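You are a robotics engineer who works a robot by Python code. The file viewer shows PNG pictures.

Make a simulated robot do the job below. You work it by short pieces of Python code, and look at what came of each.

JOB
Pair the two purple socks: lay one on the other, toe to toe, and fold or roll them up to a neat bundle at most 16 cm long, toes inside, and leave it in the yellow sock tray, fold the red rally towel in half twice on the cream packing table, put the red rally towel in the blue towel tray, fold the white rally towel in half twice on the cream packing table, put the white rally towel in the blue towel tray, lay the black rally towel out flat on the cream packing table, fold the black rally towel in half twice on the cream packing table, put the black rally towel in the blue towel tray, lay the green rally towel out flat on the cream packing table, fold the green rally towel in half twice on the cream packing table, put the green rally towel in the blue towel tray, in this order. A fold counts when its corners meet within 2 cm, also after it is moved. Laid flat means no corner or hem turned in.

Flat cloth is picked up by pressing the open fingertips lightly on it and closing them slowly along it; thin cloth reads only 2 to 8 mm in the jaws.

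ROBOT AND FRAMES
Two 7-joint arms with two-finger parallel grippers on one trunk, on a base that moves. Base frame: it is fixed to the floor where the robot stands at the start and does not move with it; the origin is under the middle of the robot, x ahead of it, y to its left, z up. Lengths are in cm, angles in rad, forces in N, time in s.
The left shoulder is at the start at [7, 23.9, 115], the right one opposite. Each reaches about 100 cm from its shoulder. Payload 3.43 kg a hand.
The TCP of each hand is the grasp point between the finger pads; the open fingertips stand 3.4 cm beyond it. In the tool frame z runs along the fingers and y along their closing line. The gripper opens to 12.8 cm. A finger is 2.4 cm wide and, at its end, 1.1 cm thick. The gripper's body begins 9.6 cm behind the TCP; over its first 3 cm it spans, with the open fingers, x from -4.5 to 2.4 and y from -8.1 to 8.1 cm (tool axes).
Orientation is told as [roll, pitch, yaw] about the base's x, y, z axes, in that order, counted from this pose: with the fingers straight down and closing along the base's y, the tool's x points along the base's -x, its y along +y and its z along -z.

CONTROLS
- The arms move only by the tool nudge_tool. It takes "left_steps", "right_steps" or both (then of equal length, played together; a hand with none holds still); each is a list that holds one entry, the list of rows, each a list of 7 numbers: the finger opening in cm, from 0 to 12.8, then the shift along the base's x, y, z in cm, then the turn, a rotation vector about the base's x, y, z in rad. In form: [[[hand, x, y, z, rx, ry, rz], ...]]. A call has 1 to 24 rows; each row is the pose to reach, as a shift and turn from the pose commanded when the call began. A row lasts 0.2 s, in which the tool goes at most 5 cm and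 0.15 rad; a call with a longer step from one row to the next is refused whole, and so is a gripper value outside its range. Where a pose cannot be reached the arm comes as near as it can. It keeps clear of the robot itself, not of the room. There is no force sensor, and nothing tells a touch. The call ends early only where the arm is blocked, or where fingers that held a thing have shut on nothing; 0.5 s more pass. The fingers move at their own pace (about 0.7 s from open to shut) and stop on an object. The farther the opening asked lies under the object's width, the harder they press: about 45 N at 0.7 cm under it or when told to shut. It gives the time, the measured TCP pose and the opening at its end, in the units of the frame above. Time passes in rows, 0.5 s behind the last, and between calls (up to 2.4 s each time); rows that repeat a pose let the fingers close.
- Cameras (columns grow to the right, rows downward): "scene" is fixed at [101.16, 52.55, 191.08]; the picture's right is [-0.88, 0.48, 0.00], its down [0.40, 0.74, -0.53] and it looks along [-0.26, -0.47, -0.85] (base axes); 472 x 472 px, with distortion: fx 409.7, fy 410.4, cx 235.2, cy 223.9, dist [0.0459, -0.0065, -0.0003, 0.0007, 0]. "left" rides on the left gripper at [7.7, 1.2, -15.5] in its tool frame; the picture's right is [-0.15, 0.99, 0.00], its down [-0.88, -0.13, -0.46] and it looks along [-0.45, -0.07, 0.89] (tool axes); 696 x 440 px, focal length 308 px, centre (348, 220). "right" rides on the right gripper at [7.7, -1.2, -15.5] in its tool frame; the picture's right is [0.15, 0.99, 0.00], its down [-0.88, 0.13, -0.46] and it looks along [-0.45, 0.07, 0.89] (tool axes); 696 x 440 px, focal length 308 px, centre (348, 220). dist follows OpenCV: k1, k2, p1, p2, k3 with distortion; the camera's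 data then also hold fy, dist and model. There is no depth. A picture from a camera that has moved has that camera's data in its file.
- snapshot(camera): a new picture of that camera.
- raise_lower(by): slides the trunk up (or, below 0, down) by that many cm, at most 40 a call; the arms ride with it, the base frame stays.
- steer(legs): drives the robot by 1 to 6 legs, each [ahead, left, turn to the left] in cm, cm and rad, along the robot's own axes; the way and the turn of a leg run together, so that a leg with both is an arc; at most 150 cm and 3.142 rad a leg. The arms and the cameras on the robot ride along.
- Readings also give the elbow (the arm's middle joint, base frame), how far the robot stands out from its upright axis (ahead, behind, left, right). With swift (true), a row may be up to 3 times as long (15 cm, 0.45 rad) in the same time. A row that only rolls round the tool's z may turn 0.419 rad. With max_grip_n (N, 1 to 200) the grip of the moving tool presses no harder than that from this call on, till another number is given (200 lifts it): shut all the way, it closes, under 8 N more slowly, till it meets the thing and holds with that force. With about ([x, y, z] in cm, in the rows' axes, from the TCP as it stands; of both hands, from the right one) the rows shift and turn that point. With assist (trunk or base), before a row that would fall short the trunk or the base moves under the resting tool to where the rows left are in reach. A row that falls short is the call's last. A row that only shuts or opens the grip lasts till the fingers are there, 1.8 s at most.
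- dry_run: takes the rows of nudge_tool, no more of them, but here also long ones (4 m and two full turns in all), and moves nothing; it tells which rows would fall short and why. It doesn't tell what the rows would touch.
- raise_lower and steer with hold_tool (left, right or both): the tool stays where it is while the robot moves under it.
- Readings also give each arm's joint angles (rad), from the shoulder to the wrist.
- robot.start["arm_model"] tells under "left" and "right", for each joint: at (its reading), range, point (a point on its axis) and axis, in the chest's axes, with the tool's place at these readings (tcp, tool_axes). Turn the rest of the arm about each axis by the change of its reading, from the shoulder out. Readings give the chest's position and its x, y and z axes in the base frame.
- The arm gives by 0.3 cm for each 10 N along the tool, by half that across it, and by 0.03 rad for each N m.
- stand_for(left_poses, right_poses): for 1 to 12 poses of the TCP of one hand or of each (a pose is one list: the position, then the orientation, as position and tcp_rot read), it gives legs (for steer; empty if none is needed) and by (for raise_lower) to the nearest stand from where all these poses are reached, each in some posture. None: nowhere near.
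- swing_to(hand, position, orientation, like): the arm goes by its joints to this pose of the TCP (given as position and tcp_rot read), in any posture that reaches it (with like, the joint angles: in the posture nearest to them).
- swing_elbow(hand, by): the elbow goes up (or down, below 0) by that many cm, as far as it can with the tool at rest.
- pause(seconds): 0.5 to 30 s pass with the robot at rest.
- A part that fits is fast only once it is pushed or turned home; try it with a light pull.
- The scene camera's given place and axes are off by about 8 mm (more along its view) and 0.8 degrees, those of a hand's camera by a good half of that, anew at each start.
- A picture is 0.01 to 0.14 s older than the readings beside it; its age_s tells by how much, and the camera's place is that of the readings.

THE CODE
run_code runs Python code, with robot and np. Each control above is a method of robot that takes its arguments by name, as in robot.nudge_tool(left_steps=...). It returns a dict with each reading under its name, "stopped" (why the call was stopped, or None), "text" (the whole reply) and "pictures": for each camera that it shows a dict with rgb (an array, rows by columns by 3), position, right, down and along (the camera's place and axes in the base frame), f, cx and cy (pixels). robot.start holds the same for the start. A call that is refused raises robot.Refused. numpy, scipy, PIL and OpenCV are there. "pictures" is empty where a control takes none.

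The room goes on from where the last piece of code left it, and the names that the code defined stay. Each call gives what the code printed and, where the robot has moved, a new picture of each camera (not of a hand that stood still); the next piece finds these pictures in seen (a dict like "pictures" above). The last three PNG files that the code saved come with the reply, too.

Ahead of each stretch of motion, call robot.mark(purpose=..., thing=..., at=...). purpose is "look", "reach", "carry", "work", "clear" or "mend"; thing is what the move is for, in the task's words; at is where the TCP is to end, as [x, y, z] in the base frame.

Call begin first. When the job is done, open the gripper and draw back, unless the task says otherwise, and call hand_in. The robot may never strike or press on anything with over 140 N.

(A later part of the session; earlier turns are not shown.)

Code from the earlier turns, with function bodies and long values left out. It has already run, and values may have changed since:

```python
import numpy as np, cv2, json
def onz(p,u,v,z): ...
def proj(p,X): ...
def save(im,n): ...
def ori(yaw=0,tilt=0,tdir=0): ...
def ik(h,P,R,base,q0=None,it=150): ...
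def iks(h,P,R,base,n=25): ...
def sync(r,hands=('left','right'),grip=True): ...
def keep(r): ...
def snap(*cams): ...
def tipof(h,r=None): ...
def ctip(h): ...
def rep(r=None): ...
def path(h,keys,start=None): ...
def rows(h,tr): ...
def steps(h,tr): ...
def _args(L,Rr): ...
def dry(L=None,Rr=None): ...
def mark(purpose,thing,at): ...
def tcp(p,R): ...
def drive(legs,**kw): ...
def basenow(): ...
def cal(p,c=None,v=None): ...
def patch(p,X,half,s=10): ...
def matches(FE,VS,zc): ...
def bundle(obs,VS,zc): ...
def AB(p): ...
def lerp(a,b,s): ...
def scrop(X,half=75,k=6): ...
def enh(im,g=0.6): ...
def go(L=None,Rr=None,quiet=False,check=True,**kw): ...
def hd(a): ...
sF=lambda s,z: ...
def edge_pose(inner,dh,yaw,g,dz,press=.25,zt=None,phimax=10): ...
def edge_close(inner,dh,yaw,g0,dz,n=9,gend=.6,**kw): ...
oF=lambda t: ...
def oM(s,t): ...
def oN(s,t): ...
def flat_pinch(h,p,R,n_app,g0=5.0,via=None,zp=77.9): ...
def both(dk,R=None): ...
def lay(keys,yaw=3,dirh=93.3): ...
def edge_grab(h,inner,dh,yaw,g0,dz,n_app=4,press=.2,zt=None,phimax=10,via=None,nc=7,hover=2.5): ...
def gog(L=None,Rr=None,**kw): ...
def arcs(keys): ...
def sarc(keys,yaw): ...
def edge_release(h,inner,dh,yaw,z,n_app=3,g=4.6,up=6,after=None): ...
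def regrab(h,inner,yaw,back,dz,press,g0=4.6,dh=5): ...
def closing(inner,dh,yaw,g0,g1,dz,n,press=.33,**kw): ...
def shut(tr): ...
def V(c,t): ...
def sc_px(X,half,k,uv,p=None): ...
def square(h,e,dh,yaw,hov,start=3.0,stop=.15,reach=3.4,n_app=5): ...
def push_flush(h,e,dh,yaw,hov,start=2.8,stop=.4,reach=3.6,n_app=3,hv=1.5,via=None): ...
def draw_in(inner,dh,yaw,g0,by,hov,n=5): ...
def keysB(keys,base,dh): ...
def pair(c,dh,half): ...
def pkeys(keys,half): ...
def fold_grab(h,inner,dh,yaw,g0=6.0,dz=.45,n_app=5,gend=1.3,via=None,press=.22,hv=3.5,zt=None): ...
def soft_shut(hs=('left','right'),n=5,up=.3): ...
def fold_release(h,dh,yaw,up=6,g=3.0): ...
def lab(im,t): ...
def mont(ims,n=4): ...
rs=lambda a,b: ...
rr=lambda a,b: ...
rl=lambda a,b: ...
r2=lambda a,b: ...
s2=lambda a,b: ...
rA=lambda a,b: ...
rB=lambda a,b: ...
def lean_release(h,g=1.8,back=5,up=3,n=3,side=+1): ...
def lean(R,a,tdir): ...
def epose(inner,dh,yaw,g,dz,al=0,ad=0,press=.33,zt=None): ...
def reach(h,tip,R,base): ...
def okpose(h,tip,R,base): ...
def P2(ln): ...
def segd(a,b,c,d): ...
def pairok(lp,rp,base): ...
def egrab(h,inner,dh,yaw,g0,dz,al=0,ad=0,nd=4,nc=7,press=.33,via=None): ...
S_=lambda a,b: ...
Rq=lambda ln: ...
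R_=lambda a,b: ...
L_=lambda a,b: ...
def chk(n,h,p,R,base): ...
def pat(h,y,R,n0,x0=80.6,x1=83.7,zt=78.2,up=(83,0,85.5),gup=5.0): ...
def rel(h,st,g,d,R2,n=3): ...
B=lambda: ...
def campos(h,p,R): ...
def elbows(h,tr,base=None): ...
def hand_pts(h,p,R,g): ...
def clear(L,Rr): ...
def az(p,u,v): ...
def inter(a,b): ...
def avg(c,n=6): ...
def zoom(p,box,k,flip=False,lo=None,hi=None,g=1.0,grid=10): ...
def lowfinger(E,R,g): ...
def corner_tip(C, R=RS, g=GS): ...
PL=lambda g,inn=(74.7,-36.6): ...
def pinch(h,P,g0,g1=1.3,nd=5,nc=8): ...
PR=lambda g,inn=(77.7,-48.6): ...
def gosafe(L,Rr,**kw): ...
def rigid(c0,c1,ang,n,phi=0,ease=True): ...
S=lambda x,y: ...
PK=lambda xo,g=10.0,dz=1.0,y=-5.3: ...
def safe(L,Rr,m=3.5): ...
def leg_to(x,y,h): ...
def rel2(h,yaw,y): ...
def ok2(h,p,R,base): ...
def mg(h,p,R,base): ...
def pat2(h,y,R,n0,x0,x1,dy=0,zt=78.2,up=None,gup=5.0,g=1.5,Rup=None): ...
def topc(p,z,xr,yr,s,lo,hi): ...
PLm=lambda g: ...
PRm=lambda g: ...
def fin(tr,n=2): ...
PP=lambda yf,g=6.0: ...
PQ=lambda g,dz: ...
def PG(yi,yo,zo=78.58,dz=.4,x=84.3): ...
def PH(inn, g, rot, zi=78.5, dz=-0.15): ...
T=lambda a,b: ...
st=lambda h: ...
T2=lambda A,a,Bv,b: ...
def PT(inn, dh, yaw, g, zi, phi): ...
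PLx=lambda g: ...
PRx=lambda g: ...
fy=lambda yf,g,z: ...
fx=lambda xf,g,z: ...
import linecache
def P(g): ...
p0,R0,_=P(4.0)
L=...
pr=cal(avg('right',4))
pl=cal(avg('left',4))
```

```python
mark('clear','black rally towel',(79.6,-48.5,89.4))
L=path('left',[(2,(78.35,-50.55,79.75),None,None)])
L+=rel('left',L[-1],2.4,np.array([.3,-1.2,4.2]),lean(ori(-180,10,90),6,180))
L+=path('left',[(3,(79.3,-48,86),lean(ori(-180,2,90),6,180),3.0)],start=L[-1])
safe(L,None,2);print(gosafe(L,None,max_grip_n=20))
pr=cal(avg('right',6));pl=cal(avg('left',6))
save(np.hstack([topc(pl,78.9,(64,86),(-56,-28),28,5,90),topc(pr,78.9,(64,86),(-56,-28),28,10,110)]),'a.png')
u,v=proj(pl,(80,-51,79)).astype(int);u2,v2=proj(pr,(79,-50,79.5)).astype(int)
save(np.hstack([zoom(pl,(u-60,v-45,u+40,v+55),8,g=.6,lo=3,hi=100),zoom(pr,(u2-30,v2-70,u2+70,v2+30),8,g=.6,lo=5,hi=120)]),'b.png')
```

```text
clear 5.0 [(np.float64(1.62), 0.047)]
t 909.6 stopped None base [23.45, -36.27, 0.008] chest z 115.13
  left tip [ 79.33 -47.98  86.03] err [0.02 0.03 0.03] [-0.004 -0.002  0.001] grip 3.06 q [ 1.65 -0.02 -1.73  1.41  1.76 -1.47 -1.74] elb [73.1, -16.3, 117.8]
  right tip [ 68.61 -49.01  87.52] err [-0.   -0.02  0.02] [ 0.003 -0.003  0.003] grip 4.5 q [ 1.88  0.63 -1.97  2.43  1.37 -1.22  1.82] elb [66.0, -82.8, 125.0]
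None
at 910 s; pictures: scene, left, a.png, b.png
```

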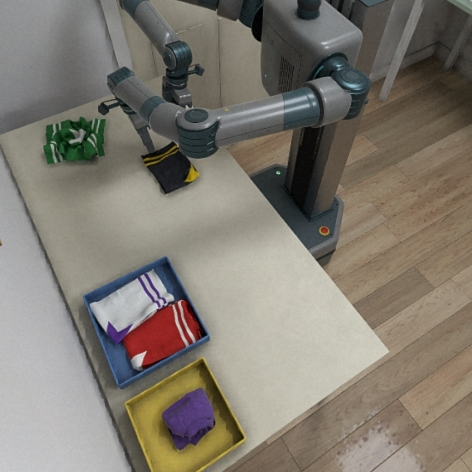

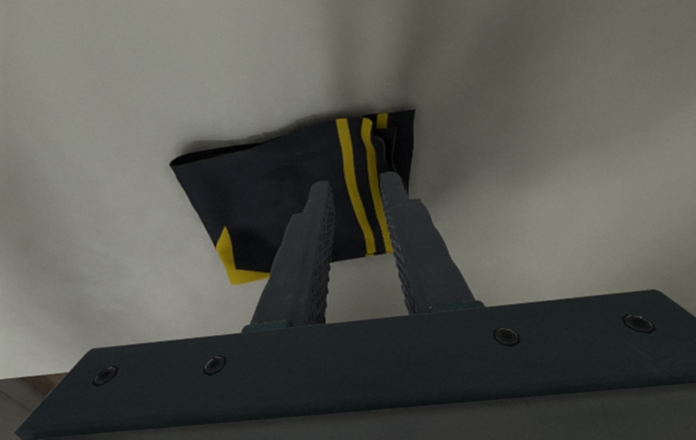

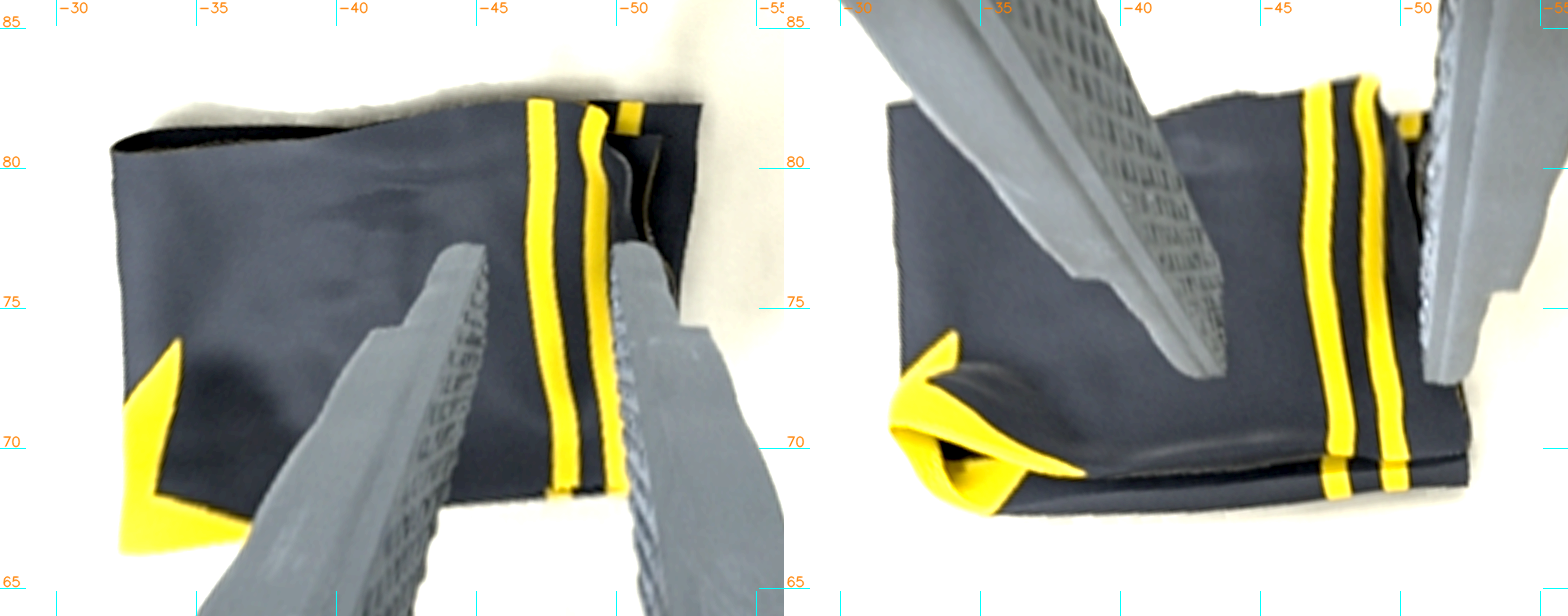

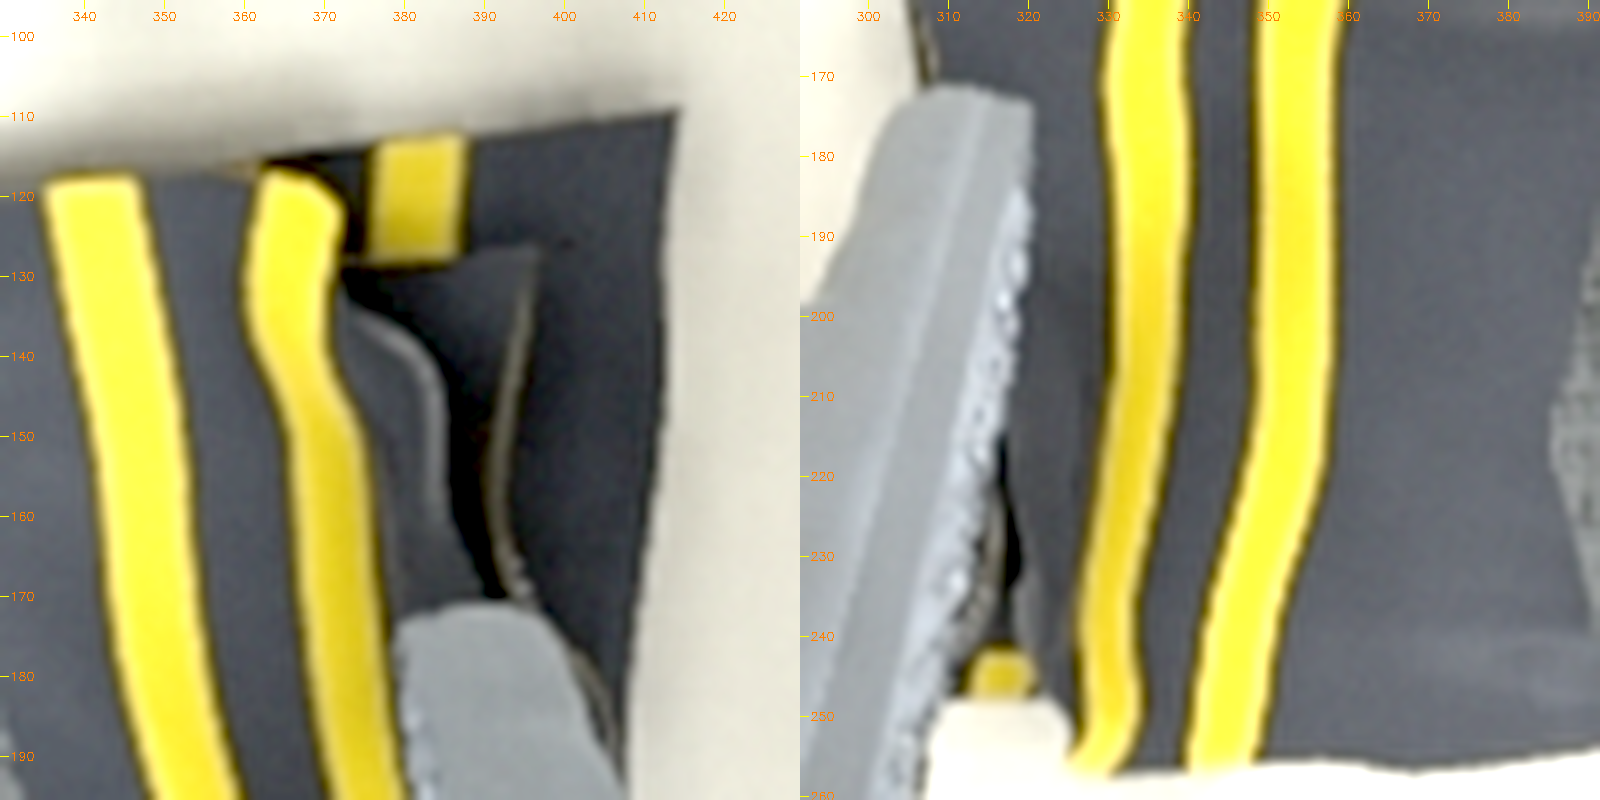

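```python
pl=cal(avg('left',16));s=cal(avg('scene',16))
u,v=proj(s,(80,-50,79)).astype(int)
save(np.hstack([zoom(pl,(345,100,420,180),11,g=.8,lo=8,hi=55),zoom(s,(u-18,v-20,u+22,v+20),22,g=.7,lo=10,hi=150)]),'a.png')
print(pl['position'])
```

```text
[ 88.73586687 -49.26292177 103.71427135]
at 910 s; pictures: a.png
```

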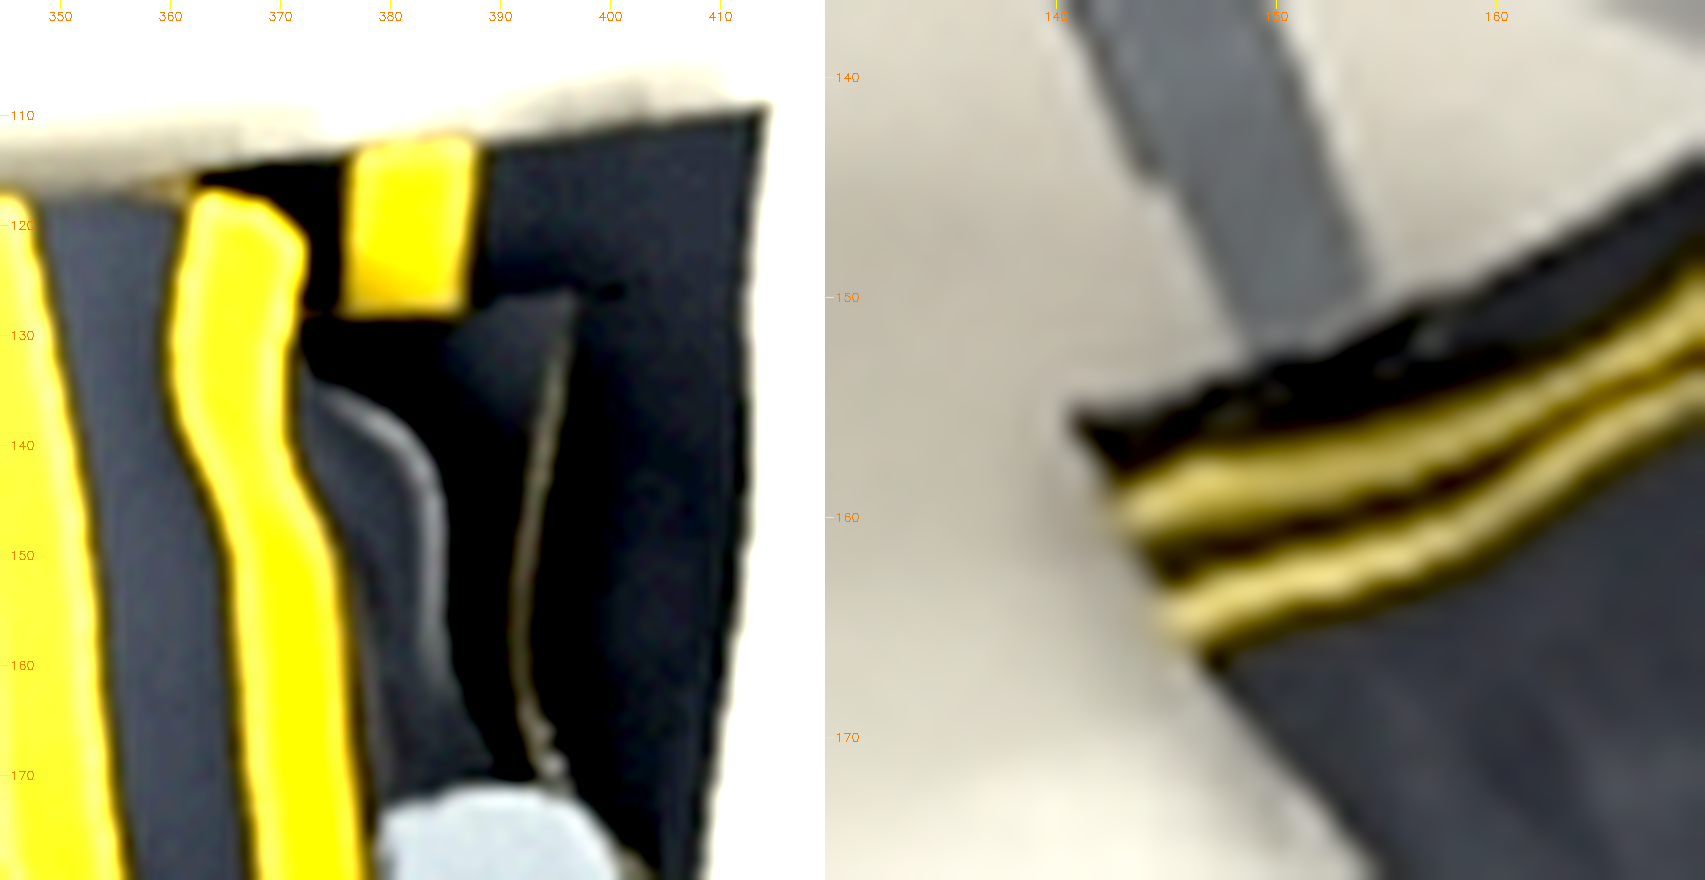

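```python
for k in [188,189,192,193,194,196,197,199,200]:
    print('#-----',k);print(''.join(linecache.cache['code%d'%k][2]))
print('C4 stripe end',T((382,112.5),(316.5,247.5)))
print('top s1 end',T((366,117.3),(328.5,257)),'top s2 end',T((340.5,118),(344,256.5)))
```

```text
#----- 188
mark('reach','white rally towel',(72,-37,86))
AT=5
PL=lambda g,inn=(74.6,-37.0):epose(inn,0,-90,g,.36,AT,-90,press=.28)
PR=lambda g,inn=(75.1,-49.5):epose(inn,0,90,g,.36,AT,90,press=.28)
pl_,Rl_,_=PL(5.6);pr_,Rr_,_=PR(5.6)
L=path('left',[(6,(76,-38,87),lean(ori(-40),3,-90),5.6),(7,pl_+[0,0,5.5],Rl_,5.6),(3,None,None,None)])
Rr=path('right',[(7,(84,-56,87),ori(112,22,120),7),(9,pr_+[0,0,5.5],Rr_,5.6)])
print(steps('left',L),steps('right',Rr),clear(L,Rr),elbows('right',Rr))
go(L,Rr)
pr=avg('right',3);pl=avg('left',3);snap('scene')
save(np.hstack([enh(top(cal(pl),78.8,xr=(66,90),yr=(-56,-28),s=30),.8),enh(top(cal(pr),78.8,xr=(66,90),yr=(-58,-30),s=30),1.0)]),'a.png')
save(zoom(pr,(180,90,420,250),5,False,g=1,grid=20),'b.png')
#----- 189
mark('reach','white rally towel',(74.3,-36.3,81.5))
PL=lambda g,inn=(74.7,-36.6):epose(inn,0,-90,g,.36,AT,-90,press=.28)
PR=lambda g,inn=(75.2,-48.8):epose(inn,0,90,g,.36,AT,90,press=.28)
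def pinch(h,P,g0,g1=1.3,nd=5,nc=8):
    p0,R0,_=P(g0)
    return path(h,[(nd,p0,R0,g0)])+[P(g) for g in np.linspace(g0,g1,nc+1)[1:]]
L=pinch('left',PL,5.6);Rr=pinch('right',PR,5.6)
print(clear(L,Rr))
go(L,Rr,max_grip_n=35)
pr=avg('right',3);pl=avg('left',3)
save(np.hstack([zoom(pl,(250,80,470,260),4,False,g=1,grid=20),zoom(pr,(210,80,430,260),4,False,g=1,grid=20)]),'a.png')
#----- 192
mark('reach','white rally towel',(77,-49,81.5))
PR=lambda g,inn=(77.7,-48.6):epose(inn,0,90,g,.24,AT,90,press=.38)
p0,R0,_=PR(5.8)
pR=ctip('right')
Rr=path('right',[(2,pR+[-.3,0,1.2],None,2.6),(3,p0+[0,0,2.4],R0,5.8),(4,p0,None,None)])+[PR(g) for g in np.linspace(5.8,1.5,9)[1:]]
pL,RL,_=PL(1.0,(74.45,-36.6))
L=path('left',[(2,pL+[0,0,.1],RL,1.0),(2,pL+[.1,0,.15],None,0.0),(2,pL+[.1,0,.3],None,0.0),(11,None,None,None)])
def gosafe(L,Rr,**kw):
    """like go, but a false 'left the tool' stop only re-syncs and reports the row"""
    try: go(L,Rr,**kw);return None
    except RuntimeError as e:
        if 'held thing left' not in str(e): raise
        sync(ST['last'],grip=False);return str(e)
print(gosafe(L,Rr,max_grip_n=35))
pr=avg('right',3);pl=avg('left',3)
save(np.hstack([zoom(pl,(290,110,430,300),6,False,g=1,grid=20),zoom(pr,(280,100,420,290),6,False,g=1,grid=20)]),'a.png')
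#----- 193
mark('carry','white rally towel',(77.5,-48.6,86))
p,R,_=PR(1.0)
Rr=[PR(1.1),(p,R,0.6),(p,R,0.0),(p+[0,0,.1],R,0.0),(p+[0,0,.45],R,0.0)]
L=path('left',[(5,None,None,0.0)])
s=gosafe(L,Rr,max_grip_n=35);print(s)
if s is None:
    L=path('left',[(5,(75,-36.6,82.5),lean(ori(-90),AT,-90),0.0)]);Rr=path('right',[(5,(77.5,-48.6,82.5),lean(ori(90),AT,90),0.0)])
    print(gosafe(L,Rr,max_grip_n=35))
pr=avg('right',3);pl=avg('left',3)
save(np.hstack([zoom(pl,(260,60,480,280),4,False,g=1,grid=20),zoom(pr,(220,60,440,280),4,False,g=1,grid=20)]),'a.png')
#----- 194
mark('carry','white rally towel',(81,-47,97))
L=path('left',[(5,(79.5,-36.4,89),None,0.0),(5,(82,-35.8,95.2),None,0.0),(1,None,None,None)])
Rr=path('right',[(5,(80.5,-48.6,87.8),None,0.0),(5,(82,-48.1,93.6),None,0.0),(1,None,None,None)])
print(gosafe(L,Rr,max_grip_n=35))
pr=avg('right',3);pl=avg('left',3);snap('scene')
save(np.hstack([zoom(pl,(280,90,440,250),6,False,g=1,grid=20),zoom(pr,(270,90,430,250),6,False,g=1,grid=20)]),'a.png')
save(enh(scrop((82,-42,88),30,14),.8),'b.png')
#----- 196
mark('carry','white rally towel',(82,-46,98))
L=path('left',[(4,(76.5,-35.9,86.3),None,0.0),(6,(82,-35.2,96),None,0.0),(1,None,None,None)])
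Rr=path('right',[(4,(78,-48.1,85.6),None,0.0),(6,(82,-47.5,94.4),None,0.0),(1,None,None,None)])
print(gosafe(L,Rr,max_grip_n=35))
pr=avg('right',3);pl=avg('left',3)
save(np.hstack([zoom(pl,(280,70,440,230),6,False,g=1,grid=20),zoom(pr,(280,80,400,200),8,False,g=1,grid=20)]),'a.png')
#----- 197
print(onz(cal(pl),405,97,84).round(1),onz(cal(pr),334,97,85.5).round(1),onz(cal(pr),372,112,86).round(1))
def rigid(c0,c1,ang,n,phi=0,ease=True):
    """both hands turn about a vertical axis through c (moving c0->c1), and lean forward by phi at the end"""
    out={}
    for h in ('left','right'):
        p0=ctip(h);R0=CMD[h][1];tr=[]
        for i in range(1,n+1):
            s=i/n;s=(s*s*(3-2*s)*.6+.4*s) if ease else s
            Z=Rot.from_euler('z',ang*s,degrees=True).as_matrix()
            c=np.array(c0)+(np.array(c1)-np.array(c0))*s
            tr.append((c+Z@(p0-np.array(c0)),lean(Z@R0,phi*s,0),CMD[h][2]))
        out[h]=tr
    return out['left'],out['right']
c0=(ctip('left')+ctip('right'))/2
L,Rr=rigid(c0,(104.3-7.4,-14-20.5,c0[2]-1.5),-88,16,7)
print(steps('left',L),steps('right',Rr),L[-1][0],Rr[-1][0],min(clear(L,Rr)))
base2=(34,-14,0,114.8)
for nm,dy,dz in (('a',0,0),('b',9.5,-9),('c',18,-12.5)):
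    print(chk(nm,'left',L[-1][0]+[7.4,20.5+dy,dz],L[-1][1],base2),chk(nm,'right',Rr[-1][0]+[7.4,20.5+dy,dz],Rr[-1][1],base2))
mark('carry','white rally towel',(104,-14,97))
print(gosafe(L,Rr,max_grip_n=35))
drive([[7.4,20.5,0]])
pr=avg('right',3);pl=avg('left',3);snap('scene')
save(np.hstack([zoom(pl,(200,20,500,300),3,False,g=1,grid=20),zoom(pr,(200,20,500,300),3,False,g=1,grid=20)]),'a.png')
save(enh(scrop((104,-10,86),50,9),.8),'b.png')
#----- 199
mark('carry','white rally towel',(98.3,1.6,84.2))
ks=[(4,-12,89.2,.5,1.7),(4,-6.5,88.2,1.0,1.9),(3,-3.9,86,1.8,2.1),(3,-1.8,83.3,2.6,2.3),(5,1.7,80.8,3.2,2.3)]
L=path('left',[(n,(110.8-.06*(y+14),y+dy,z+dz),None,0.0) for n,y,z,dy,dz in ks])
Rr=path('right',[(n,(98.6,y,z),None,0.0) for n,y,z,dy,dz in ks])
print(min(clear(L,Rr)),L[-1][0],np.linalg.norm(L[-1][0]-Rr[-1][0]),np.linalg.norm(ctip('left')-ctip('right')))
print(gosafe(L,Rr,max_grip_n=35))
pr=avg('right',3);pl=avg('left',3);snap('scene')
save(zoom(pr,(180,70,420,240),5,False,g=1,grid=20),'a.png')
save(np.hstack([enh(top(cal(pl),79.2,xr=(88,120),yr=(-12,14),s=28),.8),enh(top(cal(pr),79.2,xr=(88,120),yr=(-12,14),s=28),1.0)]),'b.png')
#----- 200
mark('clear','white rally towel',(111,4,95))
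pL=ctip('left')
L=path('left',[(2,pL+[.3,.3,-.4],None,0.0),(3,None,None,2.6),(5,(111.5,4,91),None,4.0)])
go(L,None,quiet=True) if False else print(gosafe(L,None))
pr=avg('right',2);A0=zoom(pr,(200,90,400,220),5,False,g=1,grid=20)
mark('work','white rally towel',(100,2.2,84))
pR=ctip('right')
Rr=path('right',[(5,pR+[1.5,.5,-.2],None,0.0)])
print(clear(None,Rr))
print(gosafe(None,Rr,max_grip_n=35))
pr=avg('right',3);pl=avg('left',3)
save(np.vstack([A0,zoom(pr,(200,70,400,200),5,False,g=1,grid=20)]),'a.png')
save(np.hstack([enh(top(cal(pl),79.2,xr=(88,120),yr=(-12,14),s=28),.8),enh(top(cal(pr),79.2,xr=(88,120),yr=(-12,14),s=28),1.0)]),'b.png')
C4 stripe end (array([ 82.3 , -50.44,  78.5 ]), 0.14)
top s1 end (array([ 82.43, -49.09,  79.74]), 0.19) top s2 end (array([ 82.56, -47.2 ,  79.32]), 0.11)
at 910 s; pictures: none, as the robot has not moved
```

```python
def SCP(E,a=40,g=3.0,yaw=90):
    R=ori(yaw,a,180);yu=R[:,1]*(1 if R[2,1]>0 else -1)
    return np.array(E,float)+yu*g/2,R,g
p1,R1,_=SCP((83.6,-47.4,79.3))
L=path('left',[(6,(79,-34,88),lean(ori(-140),3,180),4),(6,(72.5,-31.5,88),lean(ori(-90),5,-90),5.8),(6,None,None,None)])
Rr=path('right',[(5,(69,-53,87.5),lean(ori(25),8,0),4),(8,(80,-49.5,85.5),ori(78,22,180),3.0),(5,p1,R1,3.0)])
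print(clear(L,Rr),elbows('right',Rr)[::3])
mark('mend','black rally towel',tcp(p1,R1))
safe(L,Rr,3);print(gosafe(L,Rr,max_grip_n=20))
pr=cal(avg('right',8));pl=cal(avg('left',4))
save(zoom(pr,(290,110,430,250),7,g=.6,lo=5,hi=120),'a.png')
```

```text
[5.8, 6.6, 7.6, 9.1, 10.4, 10.8, 10.4, 9.4, 8.6, 8.0, 8.1, 8.7, 8.8, 8.6, 8.7, 9.1, 9.7, 10.6] [(-84, 125, 0.0), (-85, 126, 0.0), (-85, 125, 0.0), (-82, 123, 0.0), (-76, 120, 0.0), (-70, 115, 0.0)]
clear 5.8 [(np.float64(3.29), 0.146), (np.float64(2.19), 0.132)]
t 914.5 stopped None base [23.45, -36.27, 0.008] chest z 115.14
  left tip [ 72.56 -31.36  87.95] err [ 0.05  0.13 -0.05] [ 0.001 -0.003  0.   ] grip 5.85 q [ 1.78  0.45 -1.82  2.09  1.64 -1.26  0.03] elb [69.6, 3.8, 122.5]
  right tip [ 82.46 -47.36  80.28] err [0.   0.03 0.02] [ 0.003 -0.003 -0.002] grip 3.0 q [ 1.5   0.23 -1.88  0.96  2.15 -1.79 -0.86] elb [73.1, -66.6, 111.1]
None
at 915 s; pictures: scene, right, left, a.png
```

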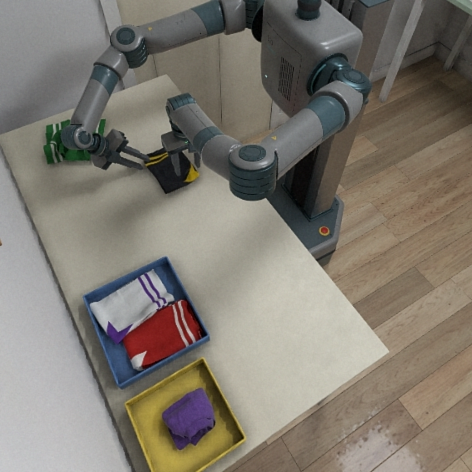

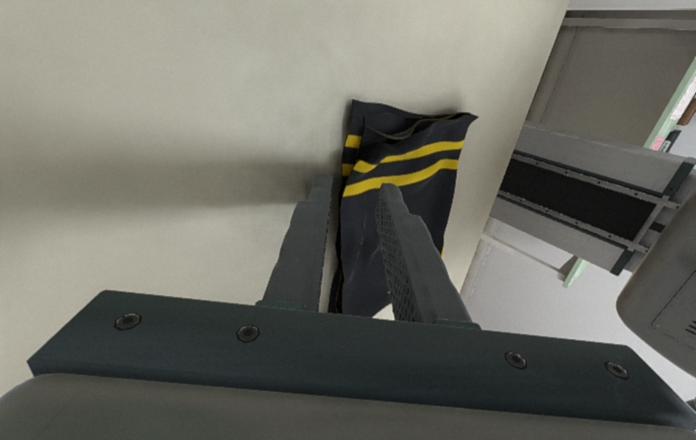

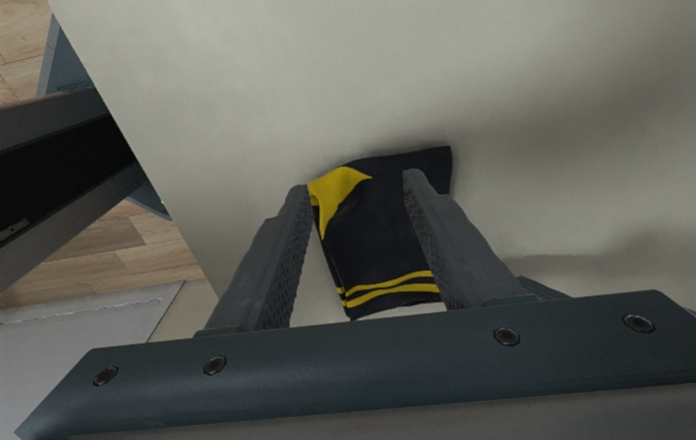

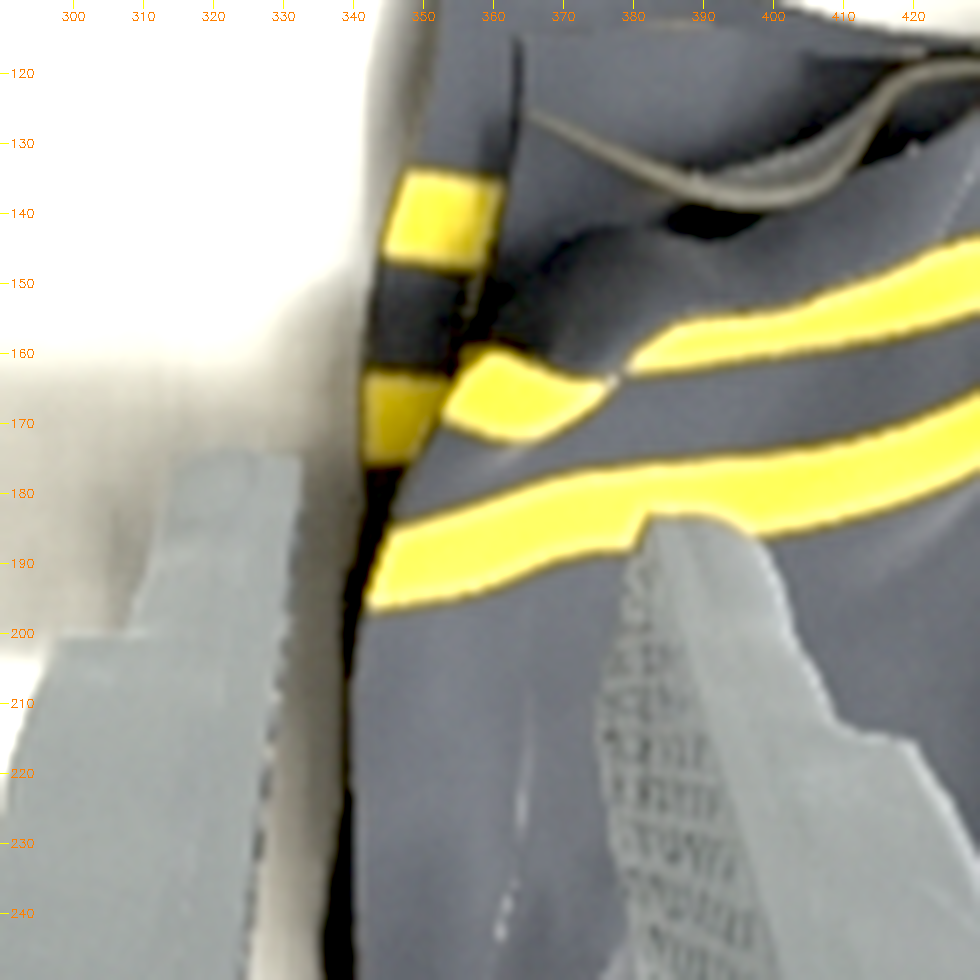

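```python
Es=[(3,(82.8,-47.9,78.9)),(3,(81.9,-47.9,78.95)),(3,(81.3,-47.9,79.8)),(3,(80.9,-47.9,81.2))]
Rr=path('right',[(n,*SCP(E)) for n,E in Es])
mark('mend','black rally towel',tcp(*Rr[-1][:2]))
safe(None,Rr,3);print(gosafe(None,Rr,max_grip_n=20))
pr=cal(avg('right',8));pl=cal(avg('left',6))
save(np.hstack([zoom(pr,(290,100,430,240),6,g=.6,lo=5,hi=120),zoom(pl,(340,215,480,355),6,g=.6,lo=3,hi=110)]),'a.png')
```

```text
clear 9.3 [(np.float64(0.54), 0)]
t 917.4 stopped None base [23.45, -36.27, 0.008] chest z 115.3
  left tip [ 72.54 -31.39  87.97] err [ 0.03  0.1  -0.03] [ 0.001 -0.003  0.   ] grip 5.85 q [ 1.77  0.45 -1.82  2.09  1.64 -1.26  0.03] elb [69.6, 3.8, 122.5]
  right tip [ 79.81 -47.87  82.14] err [ 0.05  0.02 -0.02] [ 0.003 -0.003 -0.002] grip 3.0 q [ 1.54  0.3  -1.88  1.14  2.18 -1.75 -0.77] elb [72.6, -69.8, 112.9]
None
at 917 s; pictures: scene, right, a.png
```

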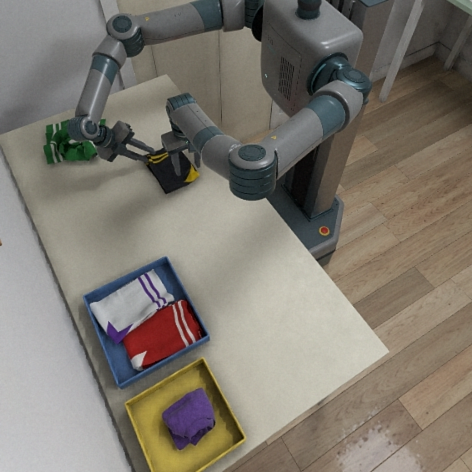

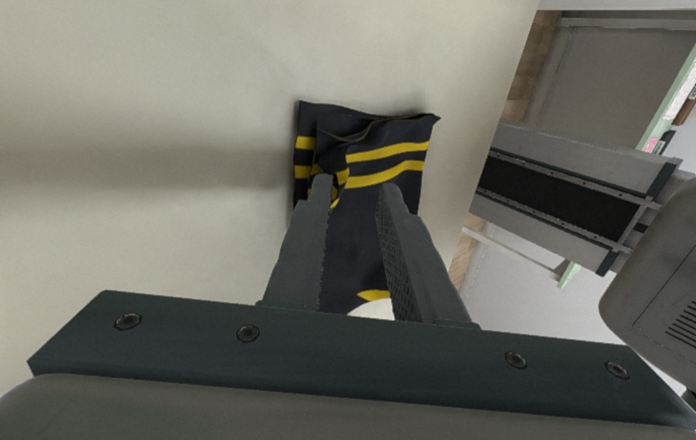

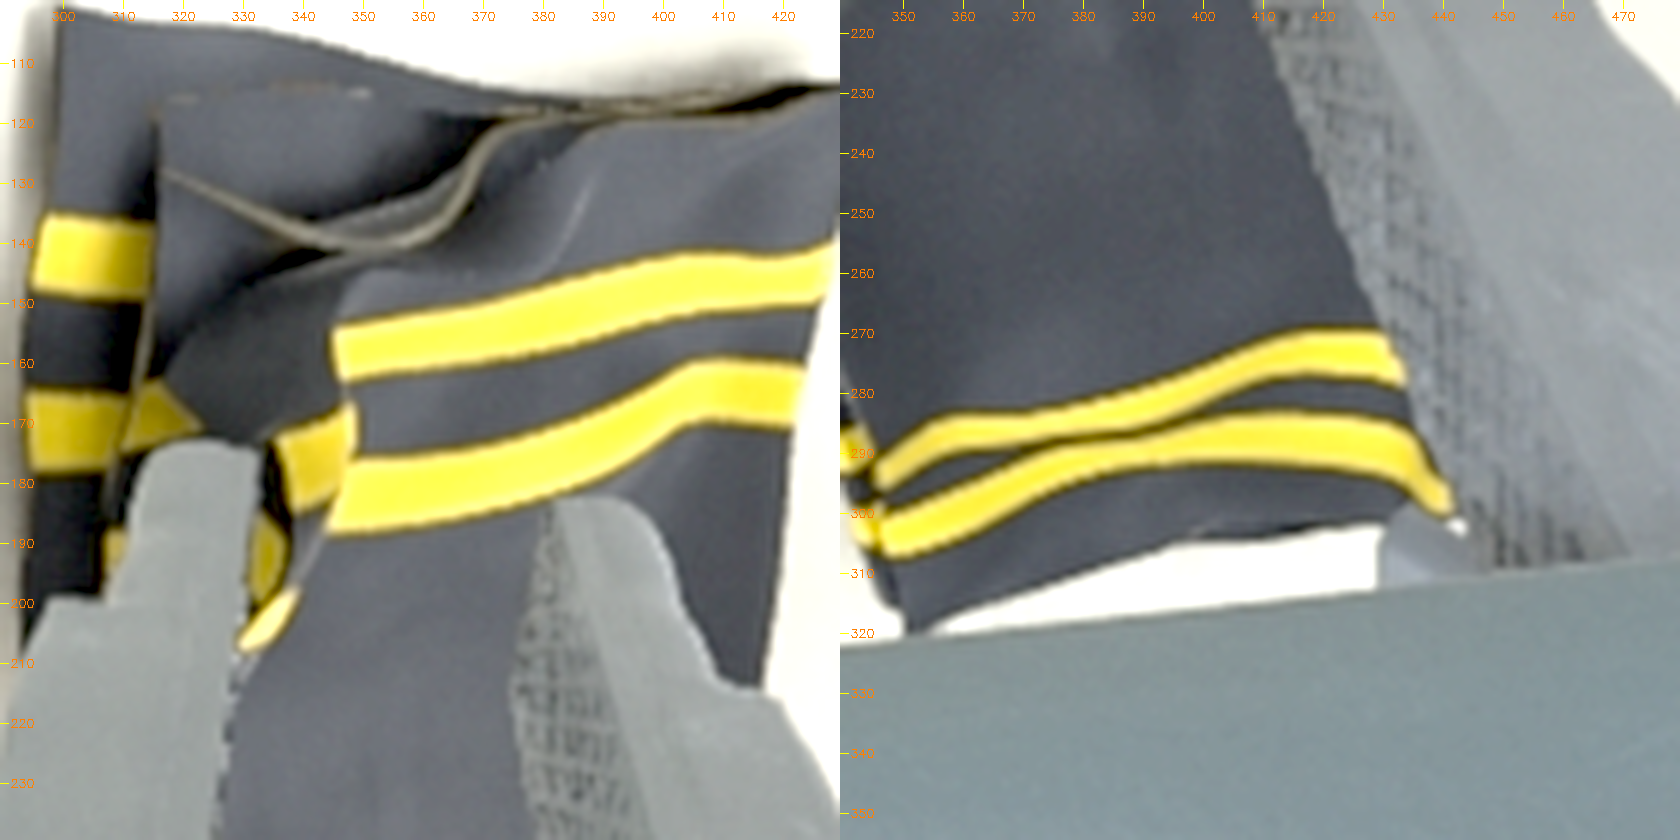

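```python
for nm,px in (('corner',(316,162)),('s1 end',(336,177)),('s1 ridge',(346,158)),('s2 ridge',(347,182)),('hem',(335,146)),('C2',(317,128)),('C3',(316,116)),('C4',(300,101))):
    print(nm,[onz(pr,*px,z).round(1) for z in (78.6,79.3,80.2,81.2)])
pr=cal(avg('right',16));s=cal(avg('scene',16))
u,v=proj(s,(80,-50,79)).astype(int)
save(np.hstack([zoom(pr,(295,125,375,215),10,g=.8,lo=10,hi=70),zoom(s,(u-18,v-20,u+22,v+21),22,g=.7,lo=10,hi=150)[:900]]),'a.png')
```

```text
corner [array([ 80.3, -48.8,  78.6]), array([ 80.8, -49. ,  79.3]), array([ 81.5, -49.4,  80.2]), array([ 82.2, -49.8,  81.2])]
s1 end [array([ 78.3, -47.4,  78.6]), array([ 78.9, -47.7,  79.3]), array([ 79.6, -48.2,  80.2]), array([ 80.5, -48.6,  81.2])]
s1 ridge [array([ 77.5, -48.9,  78.6]), array([ 78.2, -49.1,  79.3]), array([ 79. , -49.5,  80.2]), array([ 79.9, -49.9,  81.2])]
s2 ridge [array([ 77.1, -46.8,  78.6]), array([ 77.7, -47.2,  79.3]), array([ 78.5, -47.6,  80.2]), array([ 79.5, -48.1,  81.2])]
hem [array([ 78.8, -49.8,  78.6]), array([ 79.3, -50.1,  79.3]), array([ 80.1, -50.4,  80.2]), array([ 80.9, -50.7,  81.2])]
C2 [array([ 80.5, -51.1,  78.6]), array([ 81. , -51.3,  79.3]), array([ 81.7, -51.5,  80.2]), array([ 82.4, -51.8,  81.2])]
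C3 [array([ 80.7, -51.9,  78.6]), array([ 81.2, -52.1,  79.3]), array([ 81.8, -52.3,  80.2]), array([ 82.5, -52.5,  81.2])]
C4 [array([ 82. , -52.8,  78.6]), array([ 82.4, -52.9,  79.3]), array([ 83. , -53. ,  80.2]), array([ 83.6, -53.2,  81.2])]
at 917 s; pictures: a.png
```

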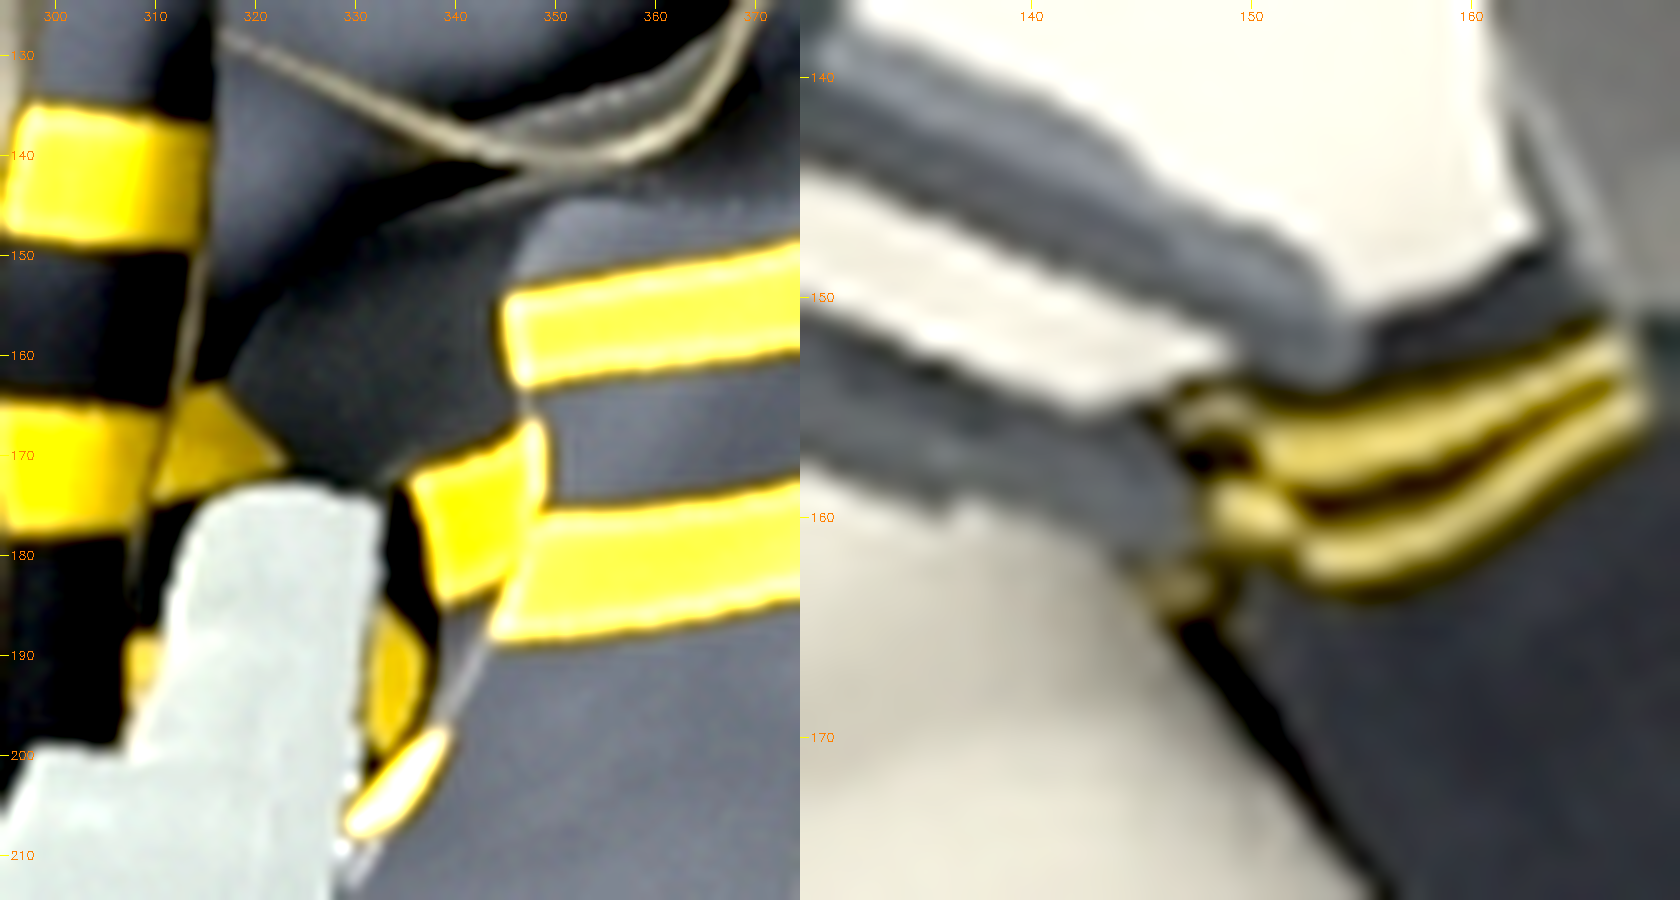

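```python
Rr=path('right',[(4,*SCP((80.6,-48.7,82.6)))])
mark('mend','black rally towel',tcp(*Rr[-1][:2]))
safe(None,Rr,3);print(gosafe(None,Rr,max_grip_n=20))
pr=cal(avg('right',12));pl=cal(avg('left',8));s=cal(avg('scene',12))
save(np.hstack([zoom(pr,(270,110,410,250),6,g=.7,lo=8,hi=100),zoom(pl,(340,215,480,355),6,g=.6,lo=3,hi=110)]),'a.png')
u,v=proj(s,(80,-50,79)).astype(int)
save(zoom(s,(u-18,v-22,u+22,v+18),18,g=.7,lo=10,hi=150),'b.png')
```

```text
clear 9.4 [(np.float64(0.41), 0)]
t 918.7 stopped None base [23.45, -36.27, 0.008] chest z 115.3
  left tip [ 72.53 -31.4   87.98] err [ 0.02  0.09 -0.02] [ 0.001 -0.003  0.   ] grip 5.85 q [ 1.77  0.45 -1.82  2.09  1.64 -1.26  0.03] elb [69.6, 3.8, 122.5]
  right tip [ 79.47 -48.7   83.57] err [ 0.01 -0.01  0.01] [ 0.003 -0.003 -0.002] grip 3.0 q [ 1.56  0.33 -1.86  1.18  2.18 -1.76 -0.75] elb [72.4, -70.9, 113.7]
None
at 919 s; pictures: scene, right, a.png, b.png
```

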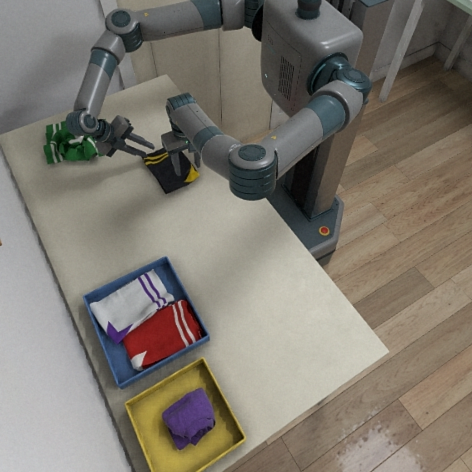

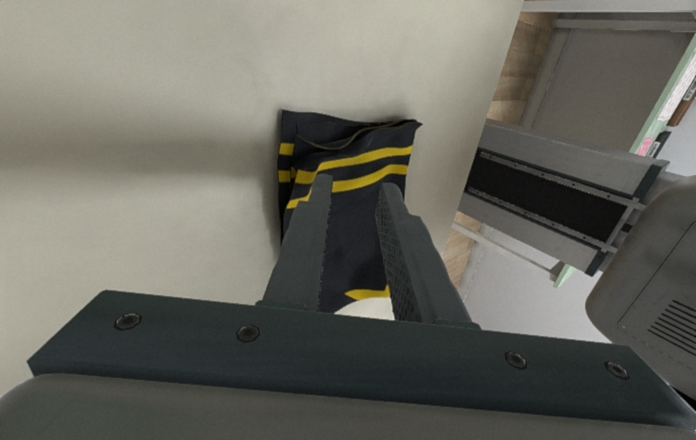

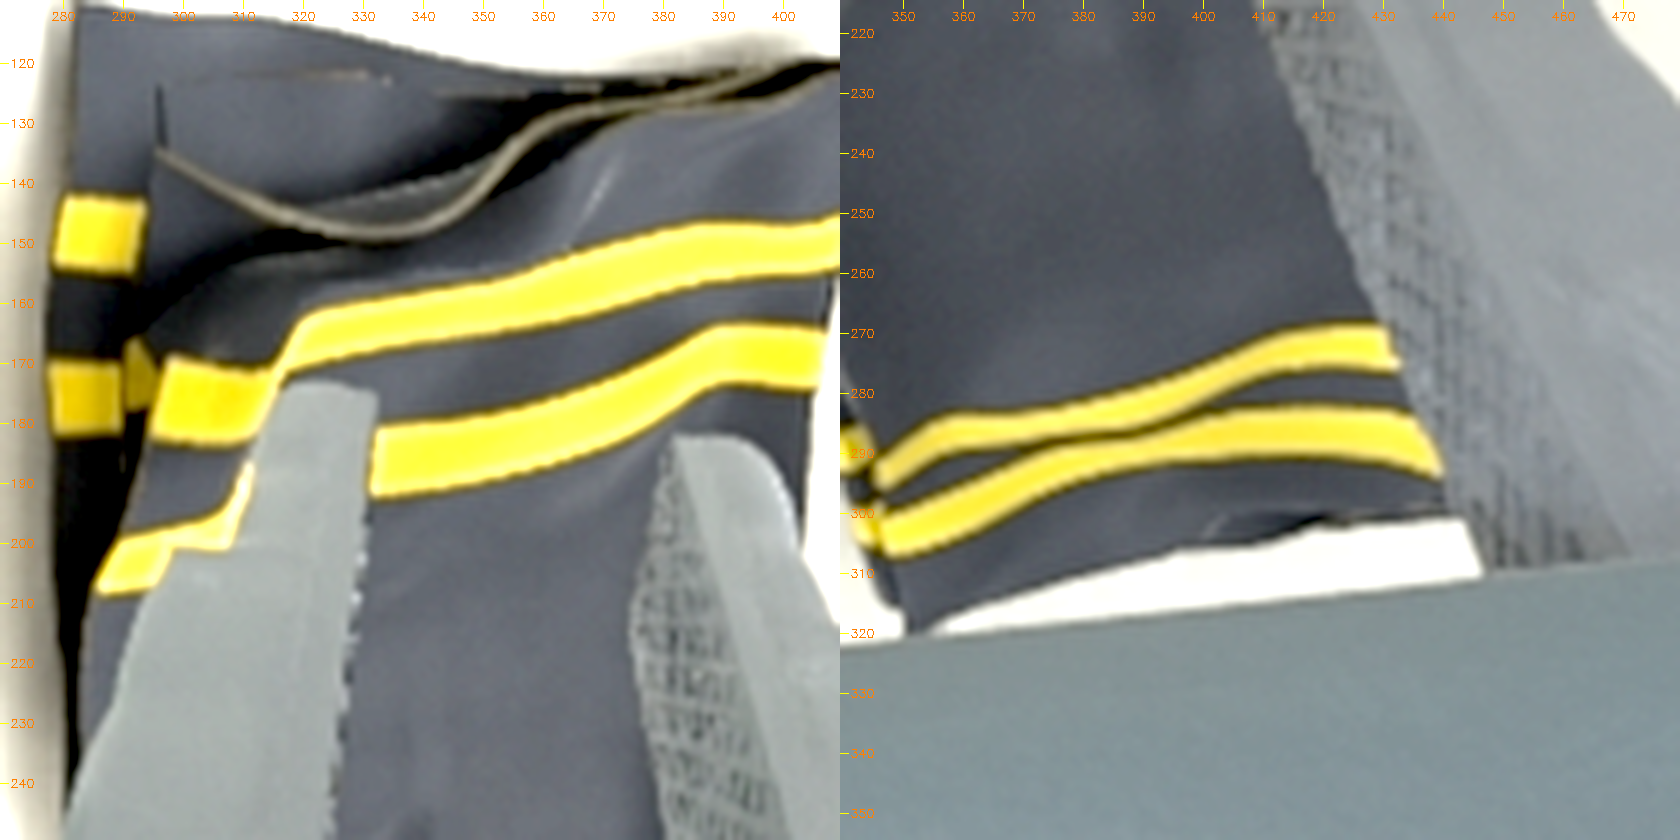

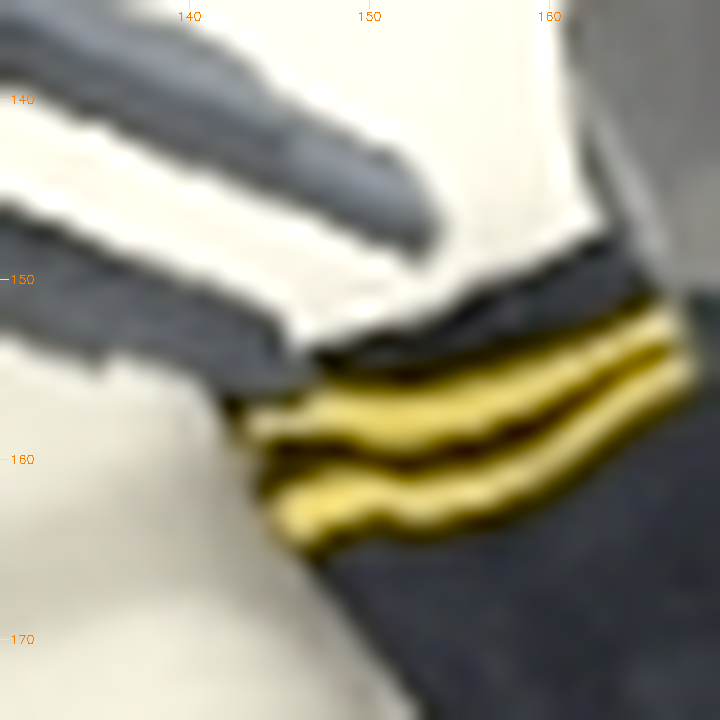

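```python
print('s1 end',T2(pr,(296,176),s,(143,157.6)),'s2 end',T2(pr,(288,204),s,(145,163.3)))
for nm,px in (('corner',(293,165)),('s1 end',(296,176)),('s2 end',(288,204)),('edge',(283,225)),('C2',(296,135)),('C4 s2',(278,176))):
    print(nm,[onz(pr,*px,z).round(1) for z in (78.6,79.3,80.2,81.2)])
print('left s2',[onz(pl,431,274,z).round(1) for z in (79.3,80.2,81.2)],'left s1',[onz(pl,438,290,z).round(1) for z in (79.3,80.2,81.2)])
```

```text
s1 end (array([ 82.1 , -49.18,  81.01]), 0.06) s2 end (array([ 82.33, -46.93,  80.47]), 0.02)
corner [array([ 80.9, -49. ,  78.6]), array([ 81.4, -49.3,  79.3]), array([ 81.9, -49.6,  80.2]), array([ 82.6, -50. ,  81.2])]
s1 end [array([ 80.6, -48.1,  78.6]), array([ 81.1, -48.4,  79.3]), array([ 81.6, -48.8,  80.2]), array([ 82.3, -49.3,  81.2])]
s2 end [array([ 81.1, -45.9,  78.6]), array([ 81.6, -46.3,  79.3]), array([ 82.1, -46.8,  80.2]), array([ 82.7, -47.3,  81.2])]
edge [array([ 81.5, -44.1,  78.6]), array([ 81.9, -44.6,  79.3]), array([ 82.4, -45.2,  80.2]), array([ 83. , -45.8,  81.2])]
C2 [array([ 80.9, -51.2,  78.6]), array([ 81.3, -51.4,  79.3]), array([ 81.9, -51.6,  80.2]), array([ 82.5, -51.9,  81.2])]
C4 s2 [array([ 82.1, -48.3,  78.6]), array([ 82.5, -48.6,  79.3]), array([ 83. , -49. ,  80.2]), array([ 83.6, -49.4,  81.2])]
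left s2 [array([ 79.5, -47.3,  79.3]), array([ 79.3, -46.5,  80.2]), array([ 79.1, -45.5,  81.2])] left s1 [array([ 80.3, -50. ,  79.3]), array([ 80.1, -49. ,  80.2]), array([ 79.8, -48. ,  81.2])]
at 919 s; pictures: none, as the robot has not moved
```

```python
Es=[(3,(83.0,-47.6,82.2)),(3,(83.1,-47.3,79.4)),(3,(81.5,-47.3,79.3)),(2,(80.4,-47.5,79.65)),(4,(80.3,-50.2,79.7)),(4,(80.5,-53.4,79.7)),(3,(81.5,-55,81))]
Rr=path('right',[(n,*SCP(E)) for n,E in Es])
mark('mend','black rally towel',tcp(*Rr[-1][:2]))
safe(None,Rr,3);print(gosafe(None,Rr,max_grip_n=20))
pr=cal(avg('right',12));pl=cal(avg('left',8));s=cal(avg('scene',12))
u,v=proj(pr,(80,-50,79.3)).astype(int)
save(np.hstack([zoom(pr,(u-50,v-70,u+90,v+70),6,g=.7,lo=8,hi=100),zoom(pl,(340,215,480,355),6,g=.6,lo=3,hi=110)]),'a.png')
u,v=proj(s,(80,-50,79)).astype(int)
save(zoom(s,(u-18,v-22,u+22,v+18),18,g=.7,lo=10,hi=150),'b.png')
```

```text
clear 9.2 [(np.float64(1.29), 0)]
t 923.6 stopped None base [23.45, -36.27, 0.008] chest z 115.22
  left tip [ 72.53 -31.41  87.97] err [ 0.02  0.08 -0.03] [ 0.001 -0.003  0.   ] grip 5.85 q [ 1.77  0.45 -1.82  2.09  1.64 -1.26  0.03] elb [69.6, 3.8, 122.5]
  right tip [ 80.42 -55.01  81.98] err [ 0.07 -0.03  0.01] [ 0.005 -0.    -0.002] grip 3.0 q [ 1.55  0.41 -1.91  1.16  2.15 -1.78 -0.86] elb [71.3, -74.2, 113.3]
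None
at 924 s; pictures: scene, right, a.png, b.png
```

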